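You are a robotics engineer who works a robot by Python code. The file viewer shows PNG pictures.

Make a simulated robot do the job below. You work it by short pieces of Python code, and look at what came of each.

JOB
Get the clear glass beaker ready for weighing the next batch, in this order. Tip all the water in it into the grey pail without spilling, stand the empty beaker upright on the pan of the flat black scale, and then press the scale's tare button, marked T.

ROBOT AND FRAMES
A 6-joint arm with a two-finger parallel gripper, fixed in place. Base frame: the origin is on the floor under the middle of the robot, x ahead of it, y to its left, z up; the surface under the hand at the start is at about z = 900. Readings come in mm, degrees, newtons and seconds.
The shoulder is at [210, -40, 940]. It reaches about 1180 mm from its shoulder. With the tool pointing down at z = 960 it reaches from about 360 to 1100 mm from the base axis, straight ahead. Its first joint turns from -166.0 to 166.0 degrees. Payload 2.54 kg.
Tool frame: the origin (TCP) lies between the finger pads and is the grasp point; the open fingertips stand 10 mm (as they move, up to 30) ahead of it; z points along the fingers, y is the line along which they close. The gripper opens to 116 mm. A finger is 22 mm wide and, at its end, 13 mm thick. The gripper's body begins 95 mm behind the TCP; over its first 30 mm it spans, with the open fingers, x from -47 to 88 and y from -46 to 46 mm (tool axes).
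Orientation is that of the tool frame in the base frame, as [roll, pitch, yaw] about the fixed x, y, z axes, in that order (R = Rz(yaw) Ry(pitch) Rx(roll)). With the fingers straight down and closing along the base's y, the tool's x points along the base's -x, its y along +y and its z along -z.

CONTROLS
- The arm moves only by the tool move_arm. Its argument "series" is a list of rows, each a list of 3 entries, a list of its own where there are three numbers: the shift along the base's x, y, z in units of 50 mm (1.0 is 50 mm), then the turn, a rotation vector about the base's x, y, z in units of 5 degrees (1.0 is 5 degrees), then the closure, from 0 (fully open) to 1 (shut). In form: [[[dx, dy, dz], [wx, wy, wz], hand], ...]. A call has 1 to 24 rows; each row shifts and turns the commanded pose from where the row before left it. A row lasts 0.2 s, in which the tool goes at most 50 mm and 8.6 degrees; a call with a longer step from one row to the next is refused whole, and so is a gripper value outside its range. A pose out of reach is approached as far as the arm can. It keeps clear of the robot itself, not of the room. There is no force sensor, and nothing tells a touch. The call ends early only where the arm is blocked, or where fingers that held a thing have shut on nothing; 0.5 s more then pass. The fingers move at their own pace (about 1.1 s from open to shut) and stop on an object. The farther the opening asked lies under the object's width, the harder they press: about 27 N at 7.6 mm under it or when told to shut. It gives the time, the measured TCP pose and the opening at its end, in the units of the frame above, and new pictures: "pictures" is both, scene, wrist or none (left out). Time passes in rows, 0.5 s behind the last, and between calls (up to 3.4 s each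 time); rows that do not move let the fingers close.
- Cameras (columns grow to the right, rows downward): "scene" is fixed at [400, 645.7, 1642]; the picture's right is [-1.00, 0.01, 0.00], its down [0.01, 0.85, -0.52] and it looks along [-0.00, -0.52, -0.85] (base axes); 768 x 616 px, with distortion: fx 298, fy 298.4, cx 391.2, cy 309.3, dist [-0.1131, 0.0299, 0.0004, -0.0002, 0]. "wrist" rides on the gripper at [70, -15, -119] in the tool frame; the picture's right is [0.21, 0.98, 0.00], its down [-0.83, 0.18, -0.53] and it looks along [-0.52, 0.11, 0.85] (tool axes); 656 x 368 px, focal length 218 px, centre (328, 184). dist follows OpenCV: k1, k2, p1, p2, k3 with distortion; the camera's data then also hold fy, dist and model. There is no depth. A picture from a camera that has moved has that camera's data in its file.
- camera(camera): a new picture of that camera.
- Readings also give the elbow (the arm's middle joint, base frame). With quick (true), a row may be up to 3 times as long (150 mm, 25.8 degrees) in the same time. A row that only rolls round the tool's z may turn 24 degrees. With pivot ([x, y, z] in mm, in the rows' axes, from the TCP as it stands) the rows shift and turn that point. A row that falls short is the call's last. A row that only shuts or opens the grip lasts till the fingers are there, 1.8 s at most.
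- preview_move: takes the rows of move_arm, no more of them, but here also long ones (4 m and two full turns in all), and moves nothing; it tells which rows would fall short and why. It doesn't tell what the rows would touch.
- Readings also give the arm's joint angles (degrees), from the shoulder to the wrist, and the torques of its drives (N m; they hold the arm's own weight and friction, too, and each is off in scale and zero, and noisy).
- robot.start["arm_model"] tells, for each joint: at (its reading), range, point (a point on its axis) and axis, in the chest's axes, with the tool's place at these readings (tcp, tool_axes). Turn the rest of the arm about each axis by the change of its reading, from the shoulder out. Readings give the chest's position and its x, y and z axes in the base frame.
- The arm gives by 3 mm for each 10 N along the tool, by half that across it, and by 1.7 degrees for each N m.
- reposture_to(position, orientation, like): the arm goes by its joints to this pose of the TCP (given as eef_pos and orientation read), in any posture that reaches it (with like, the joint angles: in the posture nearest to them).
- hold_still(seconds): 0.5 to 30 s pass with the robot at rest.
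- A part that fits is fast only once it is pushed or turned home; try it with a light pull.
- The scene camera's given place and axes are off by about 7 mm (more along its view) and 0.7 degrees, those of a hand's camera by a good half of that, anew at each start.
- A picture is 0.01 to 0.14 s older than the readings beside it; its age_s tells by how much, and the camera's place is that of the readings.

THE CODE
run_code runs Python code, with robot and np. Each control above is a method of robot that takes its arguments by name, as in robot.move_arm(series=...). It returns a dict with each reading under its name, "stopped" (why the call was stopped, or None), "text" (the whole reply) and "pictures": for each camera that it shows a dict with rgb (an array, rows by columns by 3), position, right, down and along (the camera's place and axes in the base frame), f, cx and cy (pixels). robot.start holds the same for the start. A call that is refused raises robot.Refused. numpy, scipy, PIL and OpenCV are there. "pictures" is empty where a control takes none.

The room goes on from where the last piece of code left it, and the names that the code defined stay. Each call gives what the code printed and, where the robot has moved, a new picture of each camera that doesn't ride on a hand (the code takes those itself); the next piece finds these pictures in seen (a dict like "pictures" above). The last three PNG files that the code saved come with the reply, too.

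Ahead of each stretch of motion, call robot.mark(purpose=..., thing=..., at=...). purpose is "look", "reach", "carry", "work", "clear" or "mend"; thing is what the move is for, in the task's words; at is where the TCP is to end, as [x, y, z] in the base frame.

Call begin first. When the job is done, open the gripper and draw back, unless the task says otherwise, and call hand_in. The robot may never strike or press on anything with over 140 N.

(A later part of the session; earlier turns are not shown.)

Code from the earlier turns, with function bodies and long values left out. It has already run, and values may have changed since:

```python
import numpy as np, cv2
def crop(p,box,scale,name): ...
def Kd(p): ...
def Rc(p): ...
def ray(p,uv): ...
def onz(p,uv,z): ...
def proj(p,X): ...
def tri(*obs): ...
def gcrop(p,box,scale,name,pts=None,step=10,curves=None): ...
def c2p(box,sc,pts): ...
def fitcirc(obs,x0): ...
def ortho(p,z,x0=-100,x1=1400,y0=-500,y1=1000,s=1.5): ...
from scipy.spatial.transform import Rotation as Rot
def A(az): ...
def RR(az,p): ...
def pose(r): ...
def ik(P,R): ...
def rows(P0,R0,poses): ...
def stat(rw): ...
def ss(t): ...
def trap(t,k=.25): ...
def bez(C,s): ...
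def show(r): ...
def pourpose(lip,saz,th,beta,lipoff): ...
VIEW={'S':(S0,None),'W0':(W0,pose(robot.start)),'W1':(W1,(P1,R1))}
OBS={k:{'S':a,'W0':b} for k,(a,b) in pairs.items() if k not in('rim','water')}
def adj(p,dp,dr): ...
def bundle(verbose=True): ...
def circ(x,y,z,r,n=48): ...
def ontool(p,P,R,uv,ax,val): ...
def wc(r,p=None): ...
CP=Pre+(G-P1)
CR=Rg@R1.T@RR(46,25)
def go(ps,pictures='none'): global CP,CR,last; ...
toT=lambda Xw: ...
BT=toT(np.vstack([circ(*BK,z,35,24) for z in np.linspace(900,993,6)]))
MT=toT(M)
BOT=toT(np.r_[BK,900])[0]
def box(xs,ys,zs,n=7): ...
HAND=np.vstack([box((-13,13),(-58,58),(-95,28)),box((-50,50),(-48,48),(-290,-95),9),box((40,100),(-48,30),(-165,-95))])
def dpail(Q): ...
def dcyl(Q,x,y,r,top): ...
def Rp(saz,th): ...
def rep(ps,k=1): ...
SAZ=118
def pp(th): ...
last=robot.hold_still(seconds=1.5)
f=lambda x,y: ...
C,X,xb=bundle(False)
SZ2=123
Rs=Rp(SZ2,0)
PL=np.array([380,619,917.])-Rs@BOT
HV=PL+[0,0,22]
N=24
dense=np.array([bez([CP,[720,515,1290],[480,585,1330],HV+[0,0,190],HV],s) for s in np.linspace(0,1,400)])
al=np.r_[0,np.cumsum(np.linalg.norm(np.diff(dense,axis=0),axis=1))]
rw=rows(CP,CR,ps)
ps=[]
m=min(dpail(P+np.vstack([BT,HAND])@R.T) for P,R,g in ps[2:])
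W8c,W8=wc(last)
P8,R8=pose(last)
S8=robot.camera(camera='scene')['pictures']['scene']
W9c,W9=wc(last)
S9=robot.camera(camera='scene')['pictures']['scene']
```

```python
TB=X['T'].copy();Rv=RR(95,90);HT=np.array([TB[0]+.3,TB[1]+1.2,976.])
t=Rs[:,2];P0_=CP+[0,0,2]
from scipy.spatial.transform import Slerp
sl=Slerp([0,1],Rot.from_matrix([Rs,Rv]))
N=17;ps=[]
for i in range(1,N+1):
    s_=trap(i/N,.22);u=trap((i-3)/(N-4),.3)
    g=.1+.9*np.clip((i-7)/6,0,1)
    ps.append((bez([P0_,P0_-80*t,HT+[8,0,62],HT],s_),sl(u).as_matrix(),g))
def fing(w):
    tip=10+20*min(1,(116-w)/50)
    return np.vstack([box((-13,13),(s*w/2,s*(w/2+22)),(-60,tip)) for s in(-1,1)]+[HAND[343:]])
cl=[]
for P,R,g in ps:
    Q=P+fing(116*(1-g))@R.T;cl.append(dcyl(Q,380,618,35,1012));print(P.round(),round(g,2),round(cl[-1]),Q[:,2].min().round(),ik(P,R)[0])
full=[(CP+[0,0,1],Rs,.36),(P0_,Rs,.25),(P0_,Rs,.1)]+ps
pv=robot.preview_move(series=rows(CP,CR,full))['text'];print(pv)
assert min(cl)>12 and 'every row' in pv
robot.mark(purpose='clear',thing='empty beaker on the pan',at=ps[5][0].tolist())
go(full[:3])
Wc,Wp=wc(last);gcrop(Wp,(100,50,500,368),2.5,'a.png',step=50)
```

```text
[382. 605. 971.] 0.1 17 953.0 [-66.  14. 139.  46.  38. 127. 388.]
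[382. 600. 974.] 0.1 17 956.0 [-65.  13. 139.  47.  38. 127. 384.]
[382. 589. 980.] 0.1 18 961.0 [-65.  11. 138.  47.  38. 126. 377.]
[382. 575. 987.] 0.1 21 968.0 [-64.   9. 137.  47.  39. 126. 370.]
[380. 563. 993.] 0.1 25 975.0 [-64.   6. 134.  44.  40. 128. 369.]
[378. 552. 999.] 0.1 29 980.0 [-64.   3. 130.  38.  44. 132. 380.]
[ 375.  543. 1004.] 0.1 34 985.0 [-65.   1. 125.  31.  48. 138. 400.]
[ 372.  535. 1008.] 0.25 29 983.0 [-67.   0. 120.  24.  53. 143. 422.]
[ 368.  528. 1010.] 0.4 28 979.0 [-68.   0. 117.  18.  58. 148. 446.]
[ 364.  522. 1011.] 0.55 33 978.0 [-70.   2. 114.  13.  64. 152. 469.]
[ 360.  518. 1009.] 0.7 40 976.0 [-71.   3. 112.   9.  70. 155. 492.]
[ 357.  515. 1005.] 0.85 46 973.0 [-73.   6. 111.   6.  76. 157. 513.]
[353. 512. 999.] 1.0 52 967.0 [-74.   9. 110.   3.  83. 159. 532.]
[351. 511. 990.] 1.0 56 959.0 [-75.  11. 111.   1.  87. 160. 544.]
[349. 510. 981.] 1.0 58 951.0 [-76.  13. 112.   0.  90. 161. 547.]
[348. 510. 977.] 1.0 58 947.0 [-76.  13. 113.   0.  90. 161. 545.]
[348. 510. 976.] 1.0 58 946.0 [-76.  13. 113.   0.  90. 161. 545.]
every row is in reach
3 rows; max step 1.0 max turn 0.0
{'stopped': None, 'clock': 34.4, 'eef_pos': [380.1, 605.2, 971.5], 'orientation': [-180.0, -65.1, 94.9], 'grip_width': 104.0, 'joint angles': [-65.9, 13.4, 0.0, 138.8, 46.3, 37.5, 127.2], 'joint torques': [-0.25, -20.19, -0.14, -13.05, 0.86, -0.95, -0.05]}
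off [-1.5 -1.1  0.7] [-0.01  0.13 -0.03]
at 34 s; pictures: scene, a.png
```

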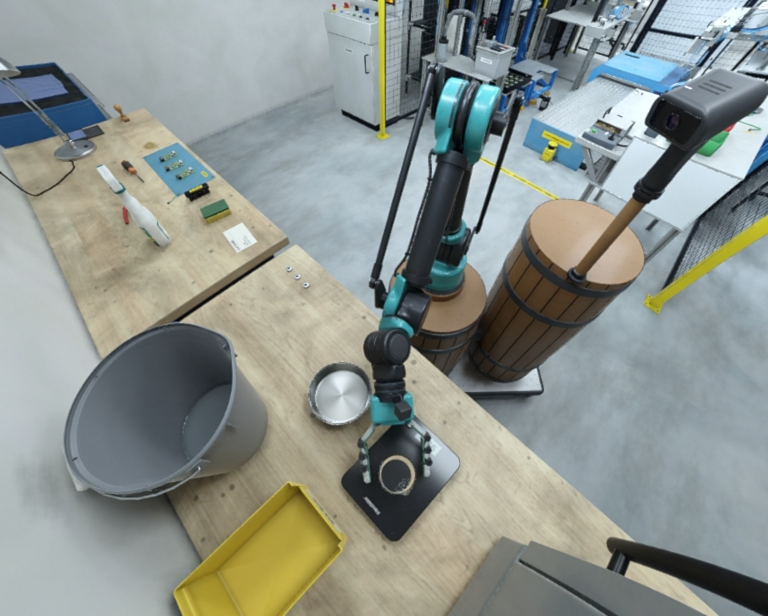

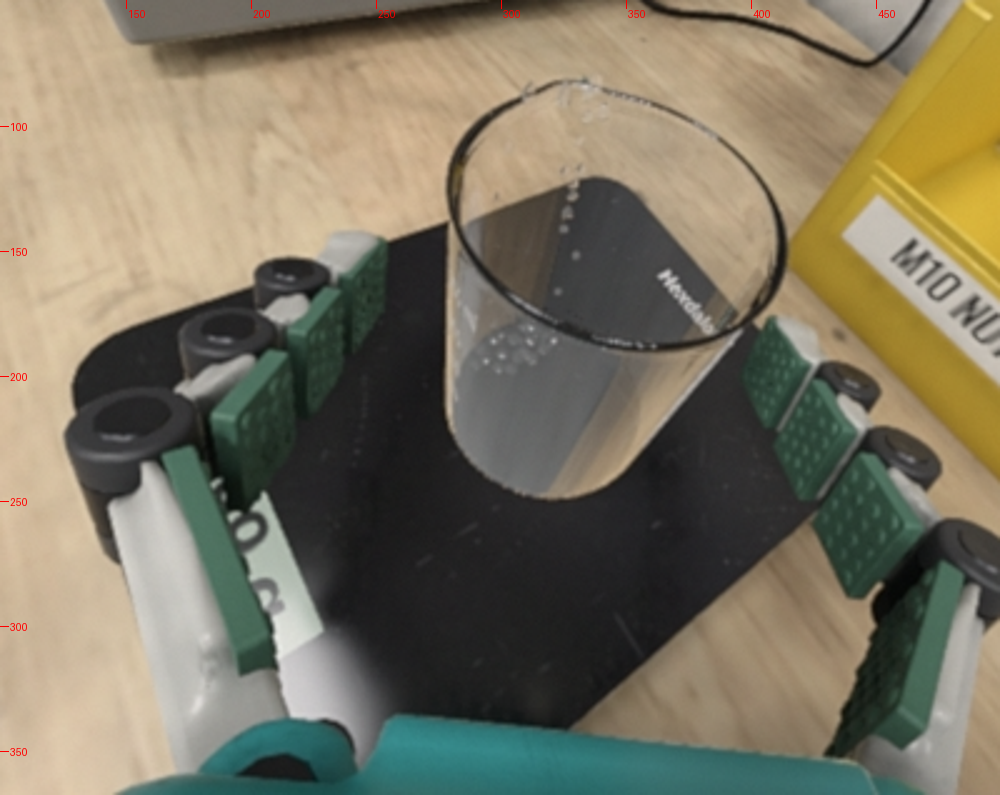

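```python
robot.mark(purpose='reach',thing='tare button T of the scale',at=HT.tolist())
go(ps)
Wac,Wa=wc(last);Pa,Ra=pose(last)
gcrop(Wa,(0,0,656,368),2,'a.png',pts=proj(Wac,[X[k] for k in ('T','d1','d2','d3','d4','k1','k3','k4','k5','k6')]),step=50)
gcrop(Wa,(260,100,400,240),7,'b.png',pts=proj(Wac,np.vstack([circ(*TB,9,16),[Pa+Ra@np.array([11,y,30]) for y in(-13,0,13)]])))
```

```text
17 rows; max step 15.2 max turn 7.15
{'stopped': None, 'clock': 38.1, 'eef_pos': [348.1, 510.0, 976.2], 'orientation': [-180.0, 0.3, 94.8], 'grip_width': 0.0, 'joint angles': [-76.0, 13.1, 0.0, 112.5, -0.1, 90.2, 161.3], 'joint torques': [-0.56, -21.82, -0.21, -15.56, 0.06, -0.08, -0.01]}
off [ 0.2 -0.4  0.2] [-0.3  -0.03 -0.2 ]
at 38 s; pictures: scene, a.png, b.png
```

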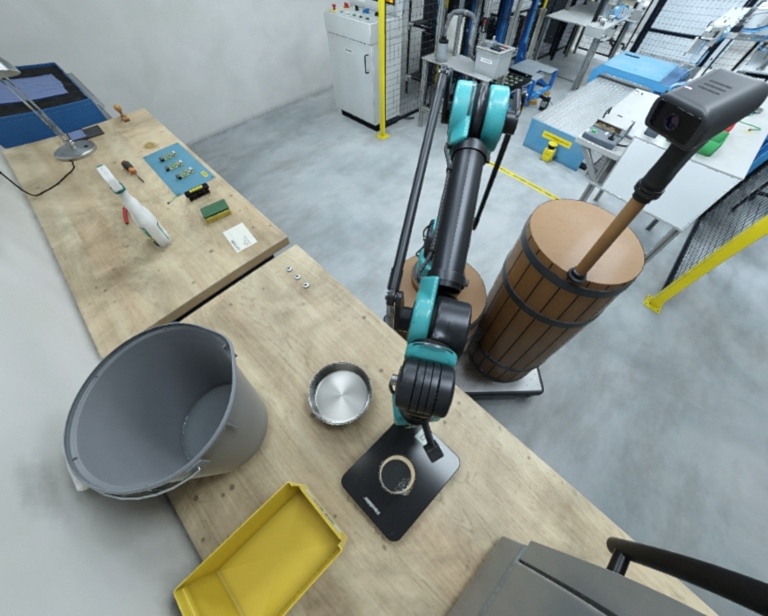

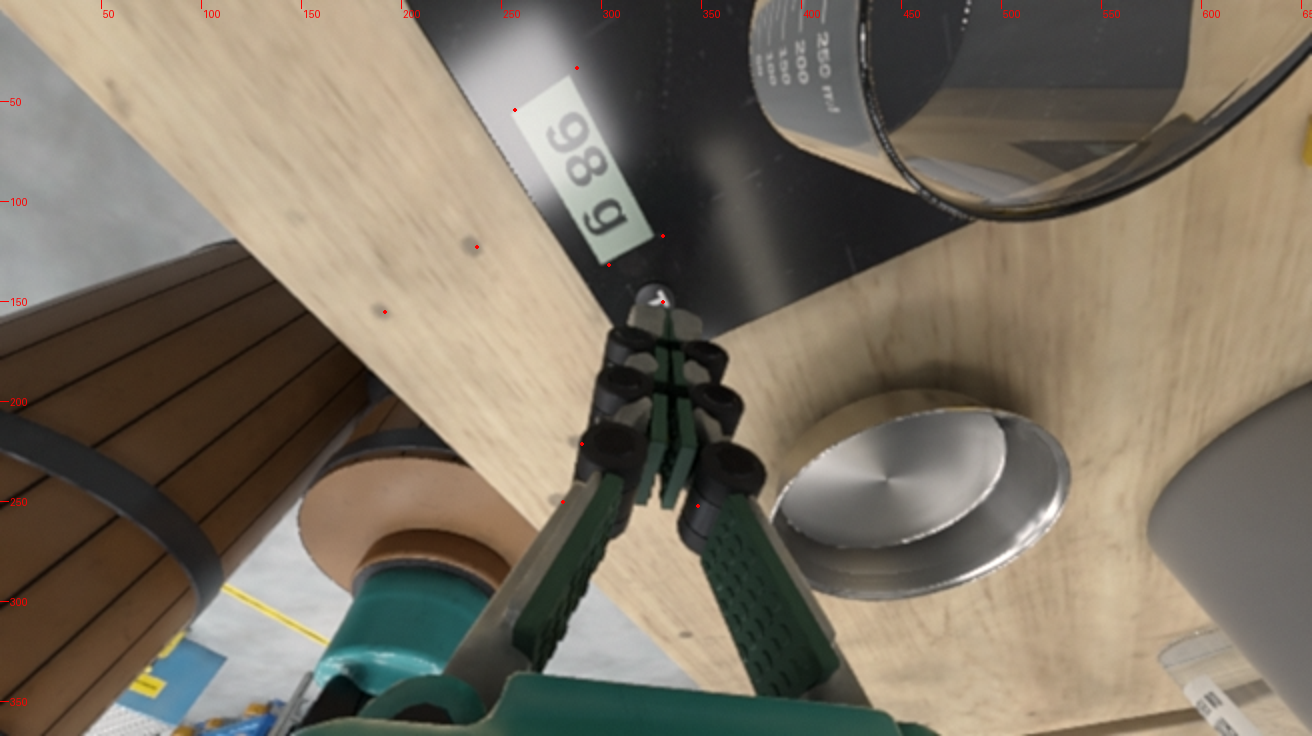

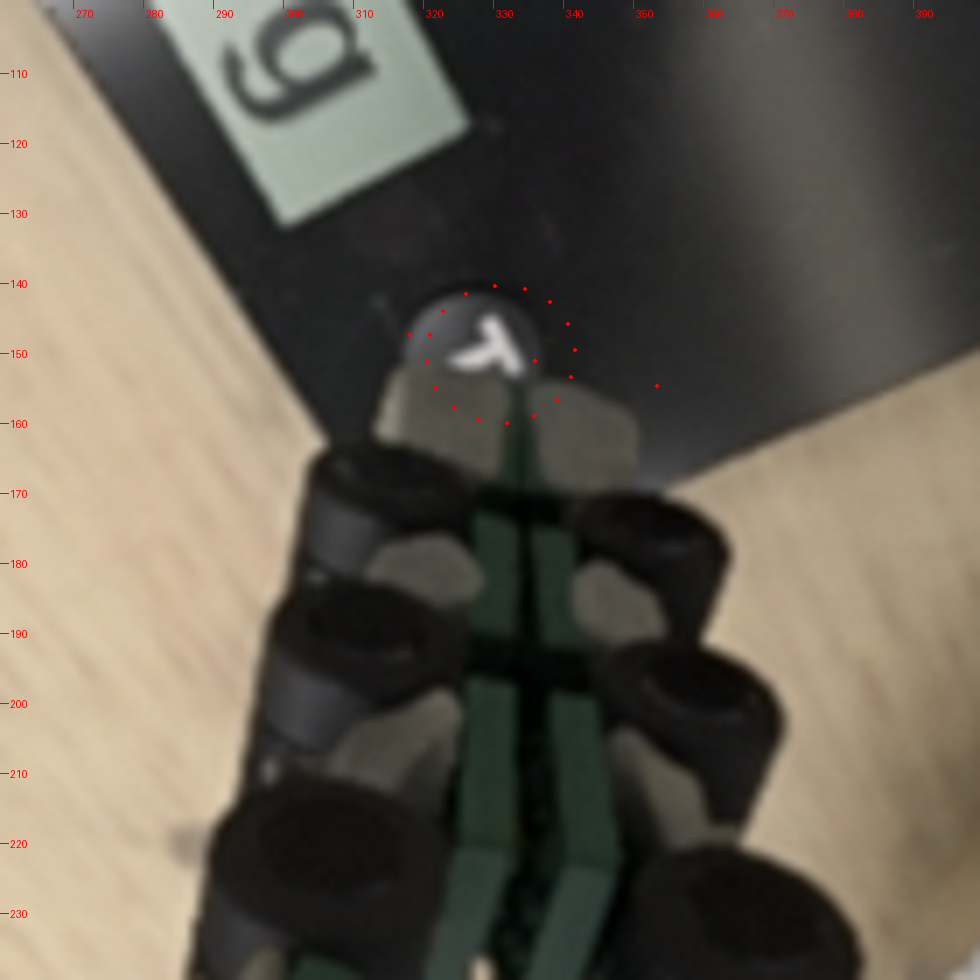

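```python
Pt=Wa['position']-Ra@np.array([70,-15,-119]);print(Pt,Pa)
print('tip',ontool(Wac,Pt,Ra,(333.7,153),0,11),ontool(Wac,Pt,Ra,(333.7,153),0,10))
VIEW['Wa']=(Wa,(Pa,Ra))
for k,uv in {'T':(328.5,149.5),'d1':(300,132.3),'d4':(326.8,117.5),'d2':(255.5,55),'d3':(283.8,37),'k1':(235,122.3),'k6':(190,155)}.items(): OBS[k]['Wa']=uv
C,X,xb=bundle(False)
for k in ('T','d1','d2','d3','d4','logo'):print(k,X[k].round(1))
for z in (918,920,922): b=onz(Wac,(327,150),z);print(b.round(1),(b-Pt).round(1),(Ra.T@(b-Pt)).round(1))
```

```text
[346.65689959 509.48072921 976.36814869] [348.1 510.  976.2]
tip [11.  -0.1 26.8] [10.   0.1 29.1]
cost 22.506695232135648 
 [[-1.720e+00 -1.025e+01 -1.640e+01 -3.100e-01  7.300e-01  1.000e-01]
 [ 2.670e+00 -2.530e+00  3.580e+00  3.000e-02  8.000e-02 -2.900e-01]
 [-3.400e-01  5.600e-01  3.000e-02  1.000e-01 -1.000e-02  1.000e-01]
 [-6.300e-01  1.010e+00 -5.500e-01  8.000e-02  1.200e-01  8.000e-02]
 [-1.500e-01  1.700e-01 -6.000e-02  3.000e-02  1.000e-02  1.000e-02]
 [ 5.200e-01  2.400e-01  3.900e-01  1.000e-02 -3.000e-02  4.000e-02]] tables [899.1 899.1] 1.6
T [346.4 509.  918.2]
d1 [319.8 515.8 915.2]
d2 [277.  560.2 916.3]
d3 [294.  576.8 916. ]
d4 [337.4 534.2 915.3]
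logo [430.  672.5 916.3]
[344.4 507.8 918. ] [ -2.3  -1.7 -58.4] [-1.2 -2.4 58.4]
[344.2 508.7 920. ] [ -2.5  -0.8 -56.4] [-0.3 -2.6 56.4]
[343.9 509.5 922. ] [ -2.8   0.  -54.4] [ 0.5 -2.7 54.4]
at 38 s; pictures: none, as the robot has not moved
```

```python
PB=np.array([CP[0]-2.3,CP[1]-.8,944.8]);H0=CP.copy()
robot.mark(purpose='work',thing='tare button T of the scale',at=PB.tolist())
go([(np.r_[H0[:2]+(PB-H0)[:2]*k,z],Rv,1) for k,z in ((.3,972),(.7,964),(1,956),(1,951),(1,948),(1,946),(1,944.8))])
Wbc,Wb=wc(last);print(Wb['position']-Wa['position'])
gcrop(Wb,(150,0,520,300),3,'a.png',step=50)
```

```text
7 rows; max step 8.1 max turn 0.0
{'stopped': None, 'clock': 40.5, 'eef_pos': [344.4, 508.1, 945.5], 'orientation': [-180.0, 0.3, 94.8], 'grip_width': 0.0, 'joint angles': [-76.3, 14.5, 0.0, 116.9, -0.1, 90.2, 161.5], 'joint torques': [0.5, -22.04, -0.25, -14.65, -0.17, 0.02, -0.08]}
off [-1.2 -1.5  0.7] [-0.3  -0.03 -0.2 ]
[ -2.1  -1.3 -29.6]
at 41 s; pictures: scene, a.png
```

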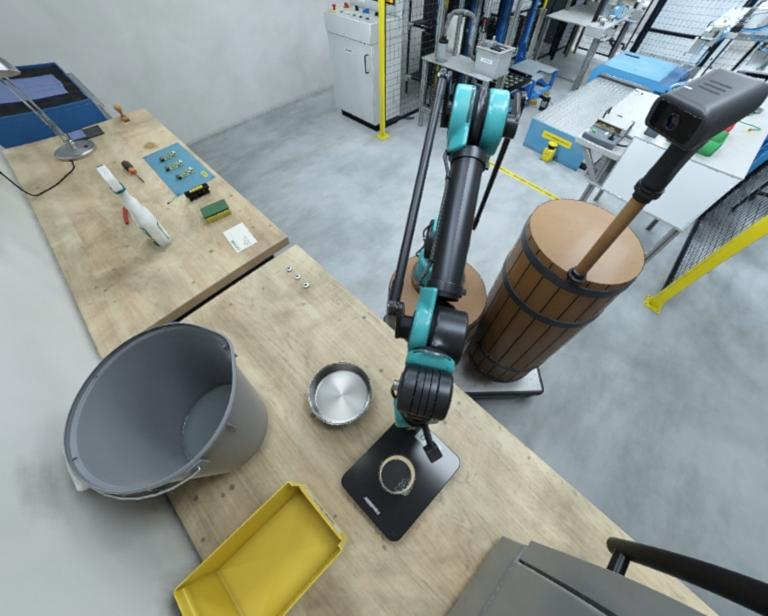

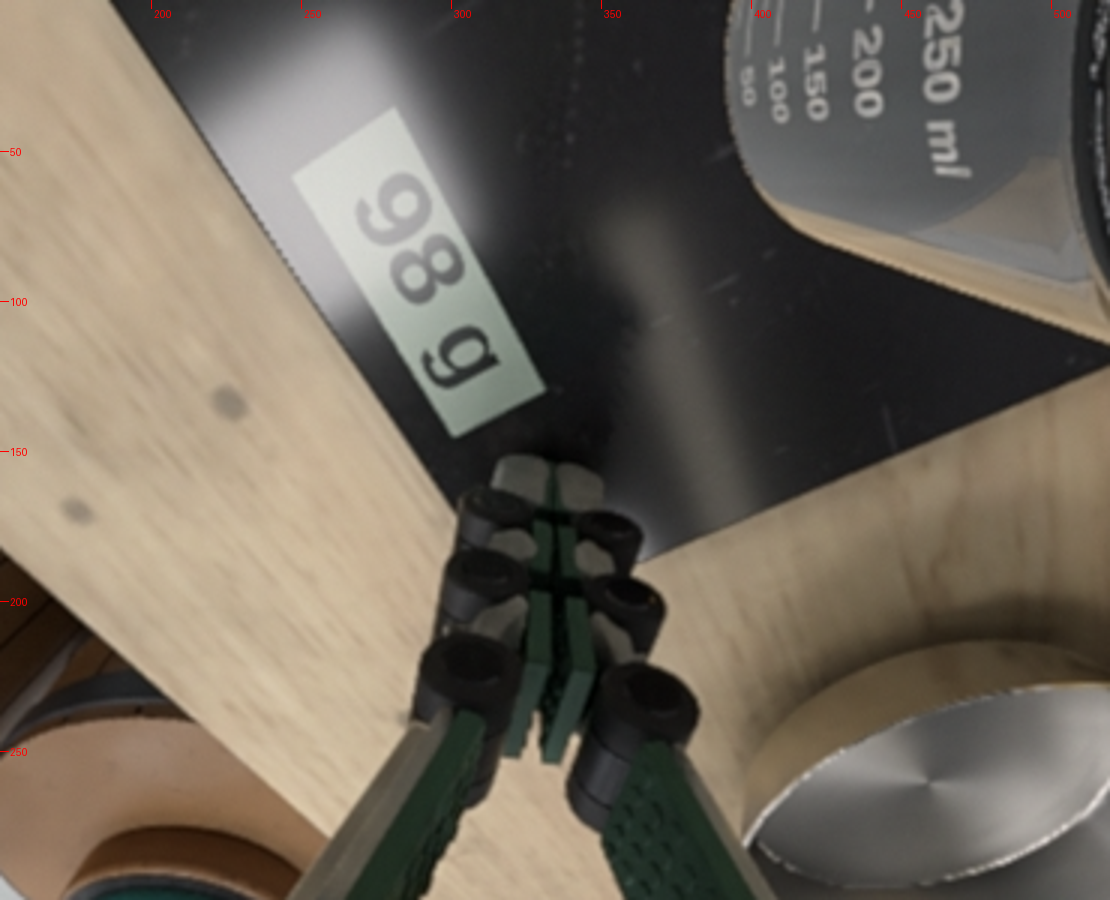

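```python
Wc_,Wp=wc(last);gcrop(Wp,(150,0,520,300),2,'b.png',step=50)
PB=CP-[0,0,2.2]
robot.mark(purpose='work',thing='tare button T of the scale',at=PB.tolist())
go([(CP-[0,0,1.2],Rv,1),(PB,Rv,1)])
Wcc,Wc2=wc(last);print(Wc2['position']-Wa['position'])
gcrop(Wc2,(150,0,520,300),3,'a.png',step=50)
```

```text
2 rows; max step 1.2 max turn 0.0
{'stopped': None, 'clock': 41.0, 'eef_pos': [343.9, 508.1, 945.9], 'orientation': [-179.9, 0.3, 94.8], 'grip_width': 0.0, 'joint angles': [-76.3, 14.7, 0.0, 117.0, -0.1, 90.3, 161.4], 'joint torques': [-0.03, -20.34, -0.22, -13.77, -0.31, -0.74, 0.01]}
off [-1.7 -1.5  3.3] [-0.31  0.07 -0.2 ]
[ -2.3  -1.1 -31.6]
at 41 s; pictures: scene, b.png, a.png
```

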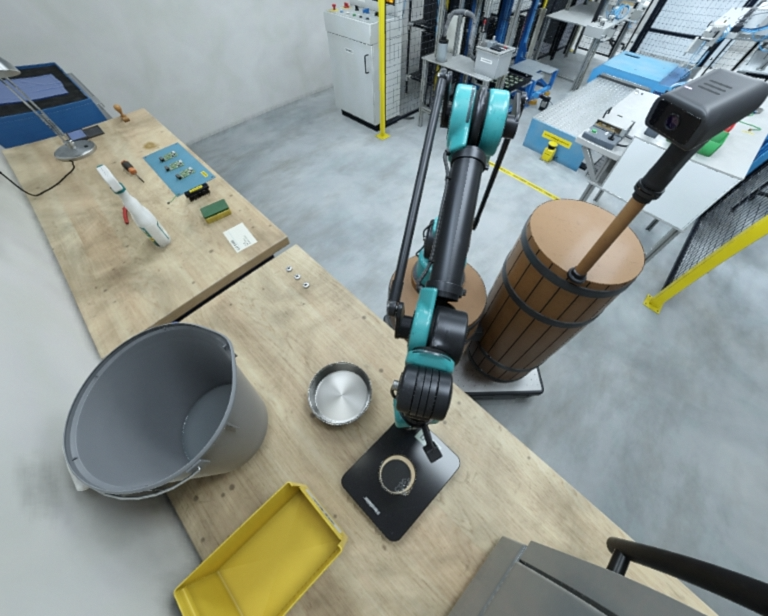

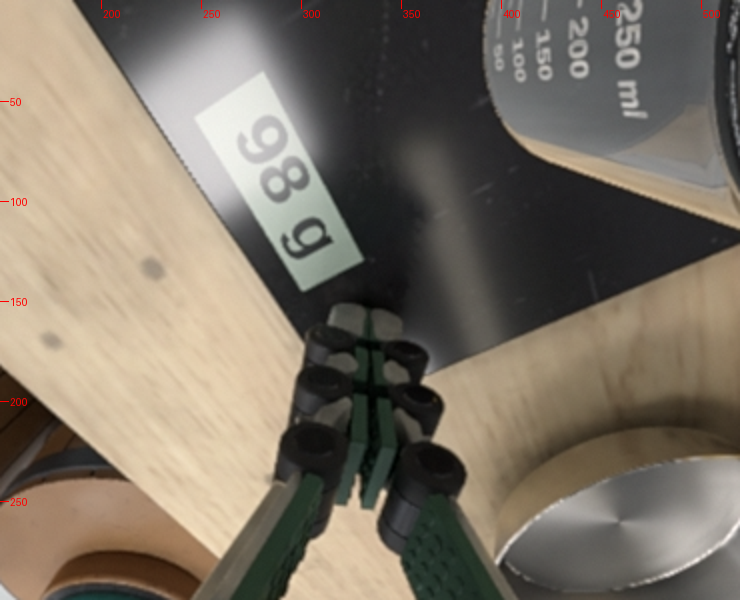

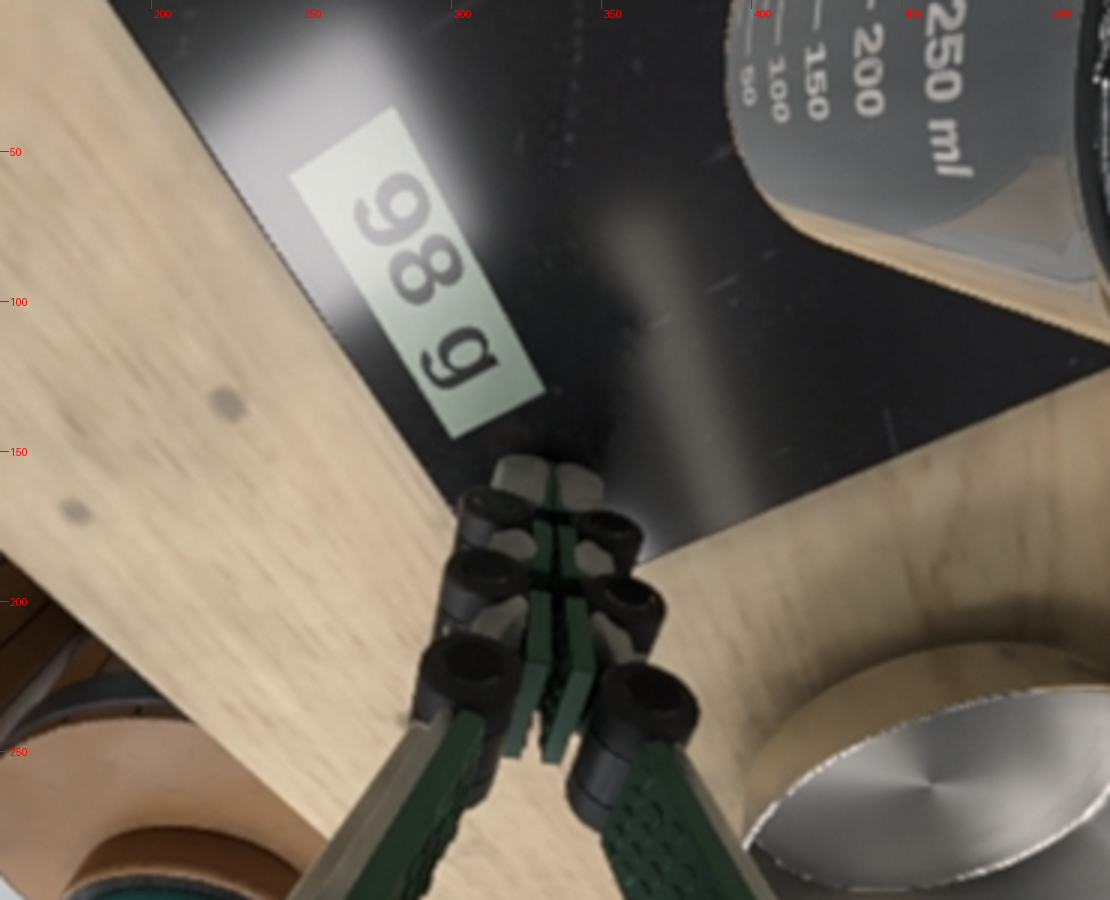

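```python
PB=CP-[0,0,2.0]
robot.mark(purpose='work',thing='tare button T of the scale',at=PB.tolist())
go([(CP-[0,0,1.1],Rv,1),(PB,Rv,1)])
Wdc,Wd=wc(last);print(Wd['position']-Wa['position'])
gcrop(Wd,(150,0,520,300),3,'a.png',step=50)
```

```text
2 rows; max step 1.1 max turn 0.0
{'stopped': None, 'clock': 41.6, 'eef_pos': [344.0, 508.2, 945.7], 'orientation': [-179.9, 0.3, 94.8], 'grip_width': 0.0, 'joint angles': [-76.2, 14.7, 0.0, 117.0, 0.0, 90.3, 161.4], 'joint torques': [0.97, -21.79, -0.25, -10.68, -0.43, 0.06, -0.05]}
off [-1.6 -1.4  5.1] [-0.31  0.07 -0.2 ]
[ -2.2  -1.1 -31.7]
at 42 s; pictures: scene, a.png
```

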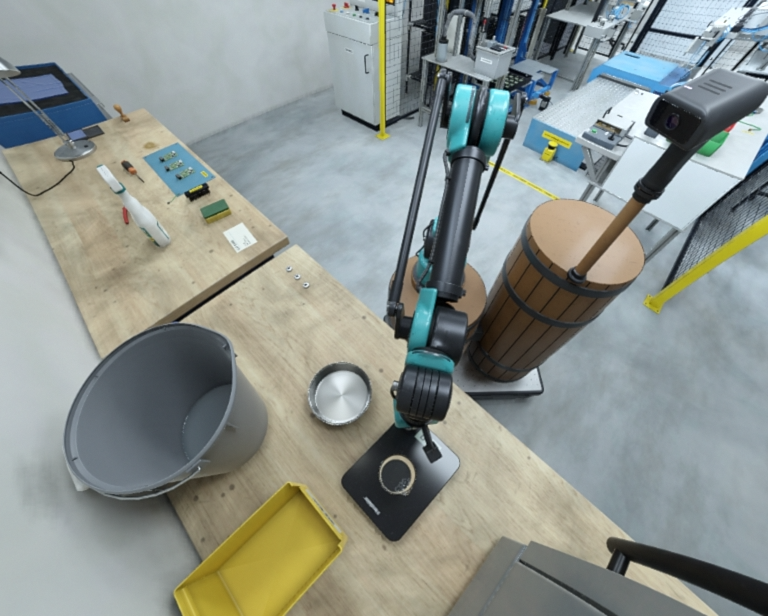

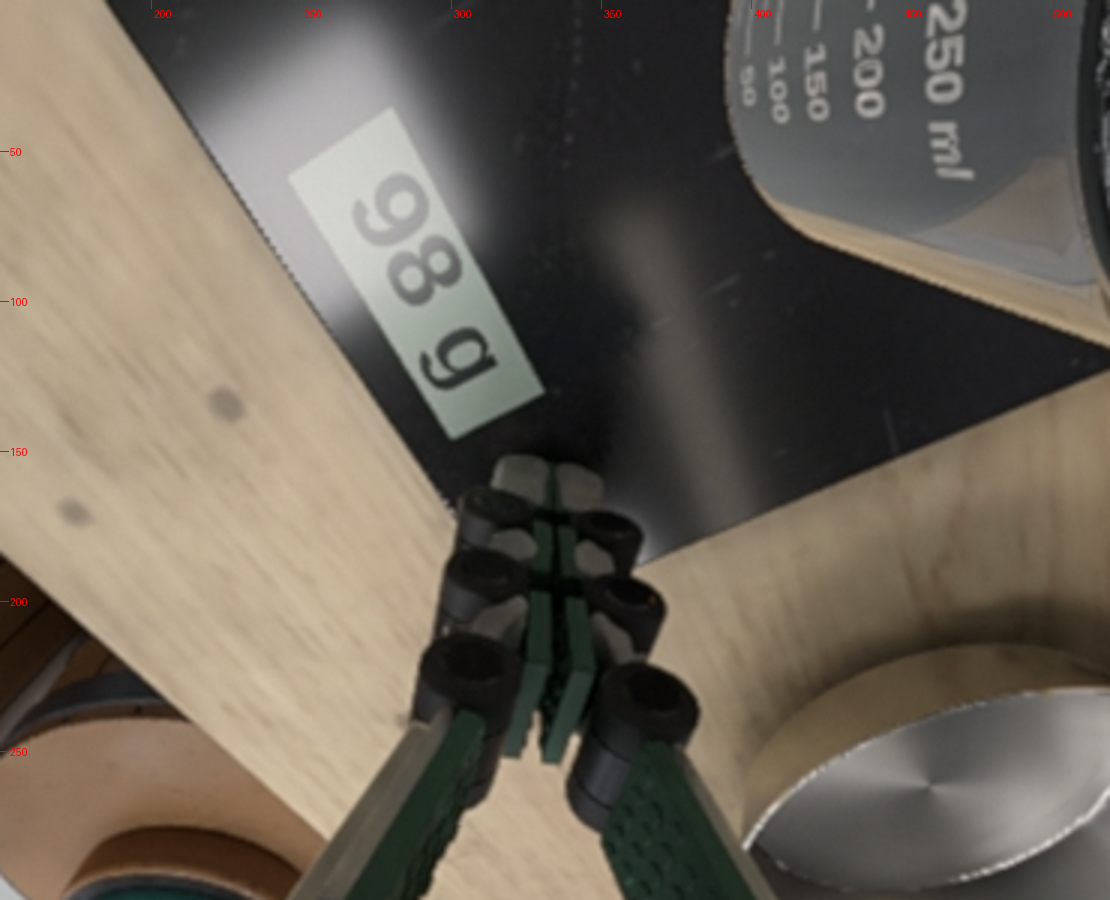

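```python
U=CP+[0,0,35]
robot.mark(purpose='clear',thing='tare button T of the scale',at=U.tolist())
b=CP.copy();go([(b+[0,0,h],Rv,1) for h in (5,15,27,35)])
Wec,We=wc(last);gcrop(We,(150,0,520,300),3,'a.png',step=50)
```

```text
4 rows; max step 12.0 max turn 0.0
{'stopped': None, 'clock': 42.8, 'eef_pos': [344.3, 509.5, 978.0], 'orientation': [-180.0, 0.3, 94.8], 'grip_width': 0.0, 'joint angles': [-76.3, 13.0, 0.0, 112.3, -0.1, 90.2, 161.5], 'joint torques': [-0.56, -21.68, -0.26, -15.1, -0.04, 0.0, -0.02]}
off [-1.3 -0.1  2.4] [-0.3  -0.03 -0.2 ]
at 43 s; pictures: scene, a.png
```

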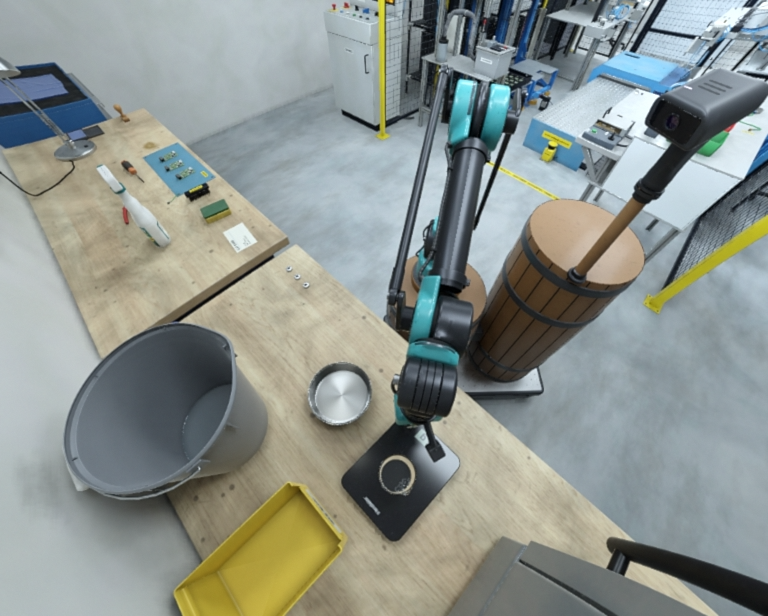

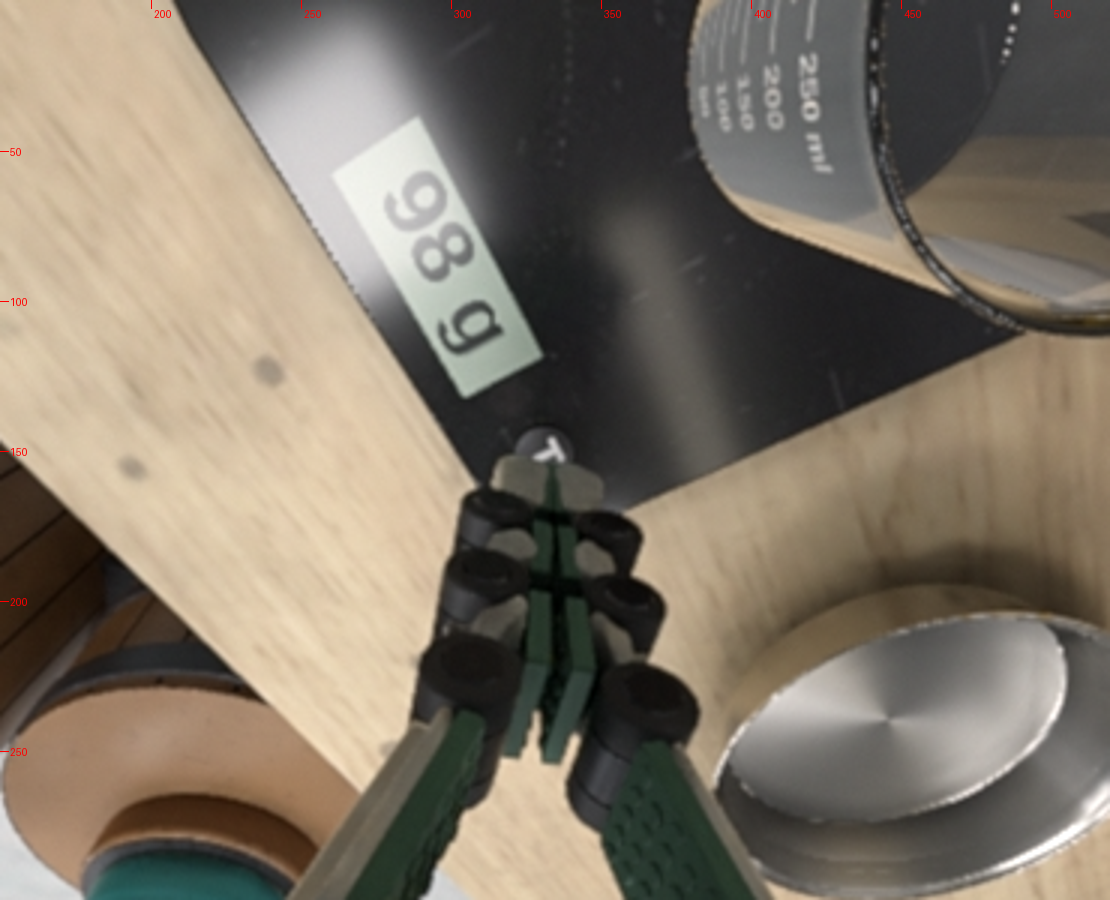

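```python
last=robot.hold_still(seconds=2);show(last)
Wfc,Wf=wc(last);gcrop(Wf,(150,0,520,300),3,'a.png',step=50)
```

```text
{'stopped': None, 'clock': 44.8, 'eef_pos': [344.2, 509.4, 977.7], 'orientation': [-180.0, 0.3, 94.8], 'grip_width': 0.0, 'joint angles': [-76.3, 13.0, 0.0, 112.3, -0.1, 90.2, 161.5], 'joint torques': [-0.29, -22.19, -0.26, -15.42, -0.01, 0.01, -0.01]}
at 45 s; pictures: scene, a.png
```

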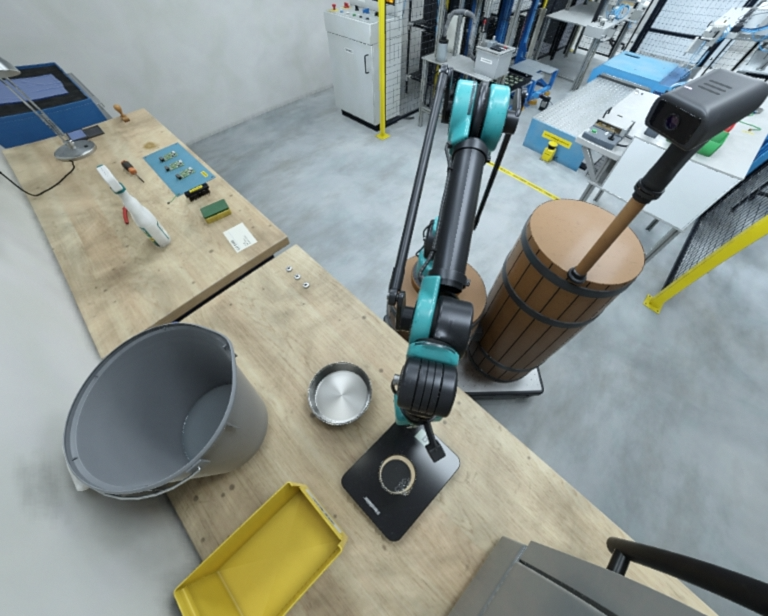

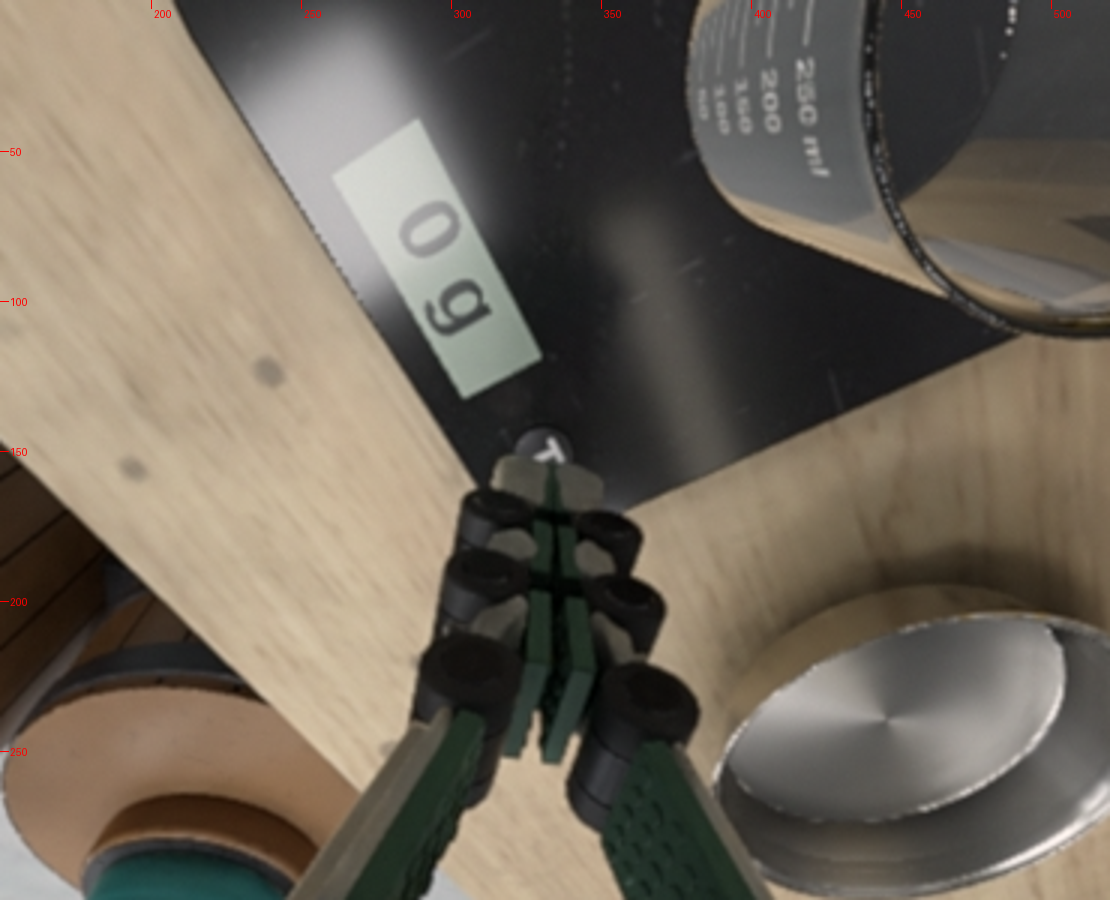

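```python
E=np.array([330,430,1130.]);b=CP.copy();N=8
robot.mark(purpose='clear',thing='scale and beaker',at=E.tolist())
go([(b+(E-b)*trap(i/N,.35),Rv,max(0,1-i/6)) for i in range(1,N+1)])
Wgc,Wg=wc(last);gcrop(Wg,(0,0,656,368),2,'a.png',step=50)
Sg=robot.camera(camera='scene')['pictures']['scene'];gcrop(Sg,(50,240,500,570),3,'b.png',step=50)
```

```text
8 rows; max step 33.5 max turn 0.0
{'stopped': None, 'clock': 46.7, 'eef_pos': [331.8, 430.9, 1129.6], 'orientation': [-179.9, -0.2, 94.8], 'grip_width': 115.7, 'joint angles': [-75.5, -1.3, 0.0, 91.4, 0.1, 89.8, 160.8], 'joint torques': [-0.16, -14.95, -0.22, -16.33, -0.06, 0.05, -0.05]}
off [ 1.8  0.9 -0.4] [ 0.19  0.12 -0.2 ]
at 47 s; pictures: scene, a.png, b.png
```

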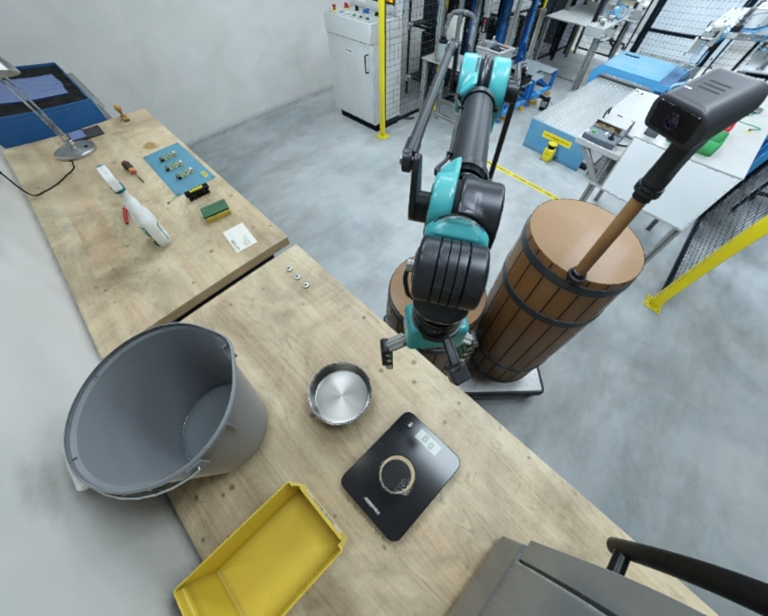

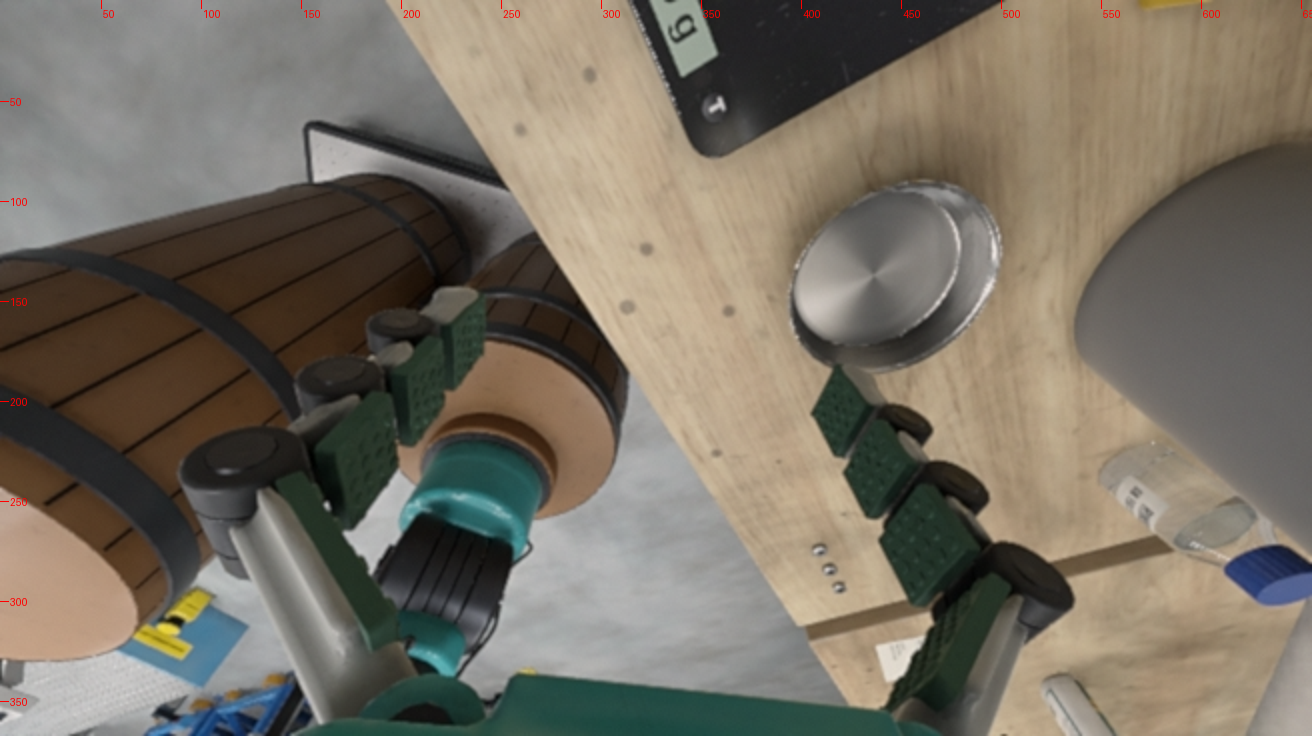

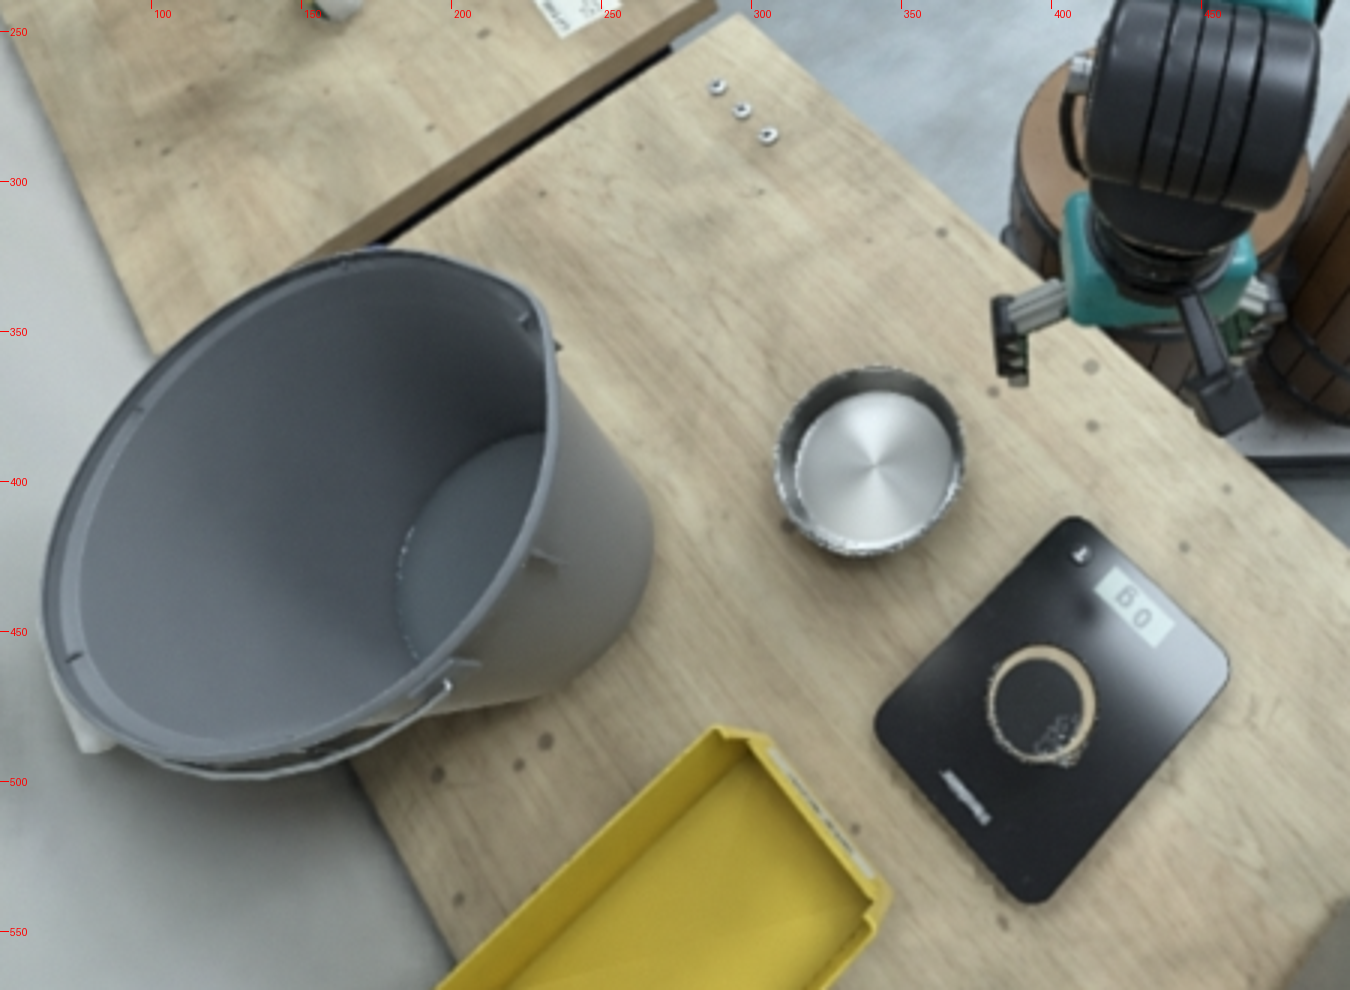

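Request:
hand_in()

```text
Handed in.
```

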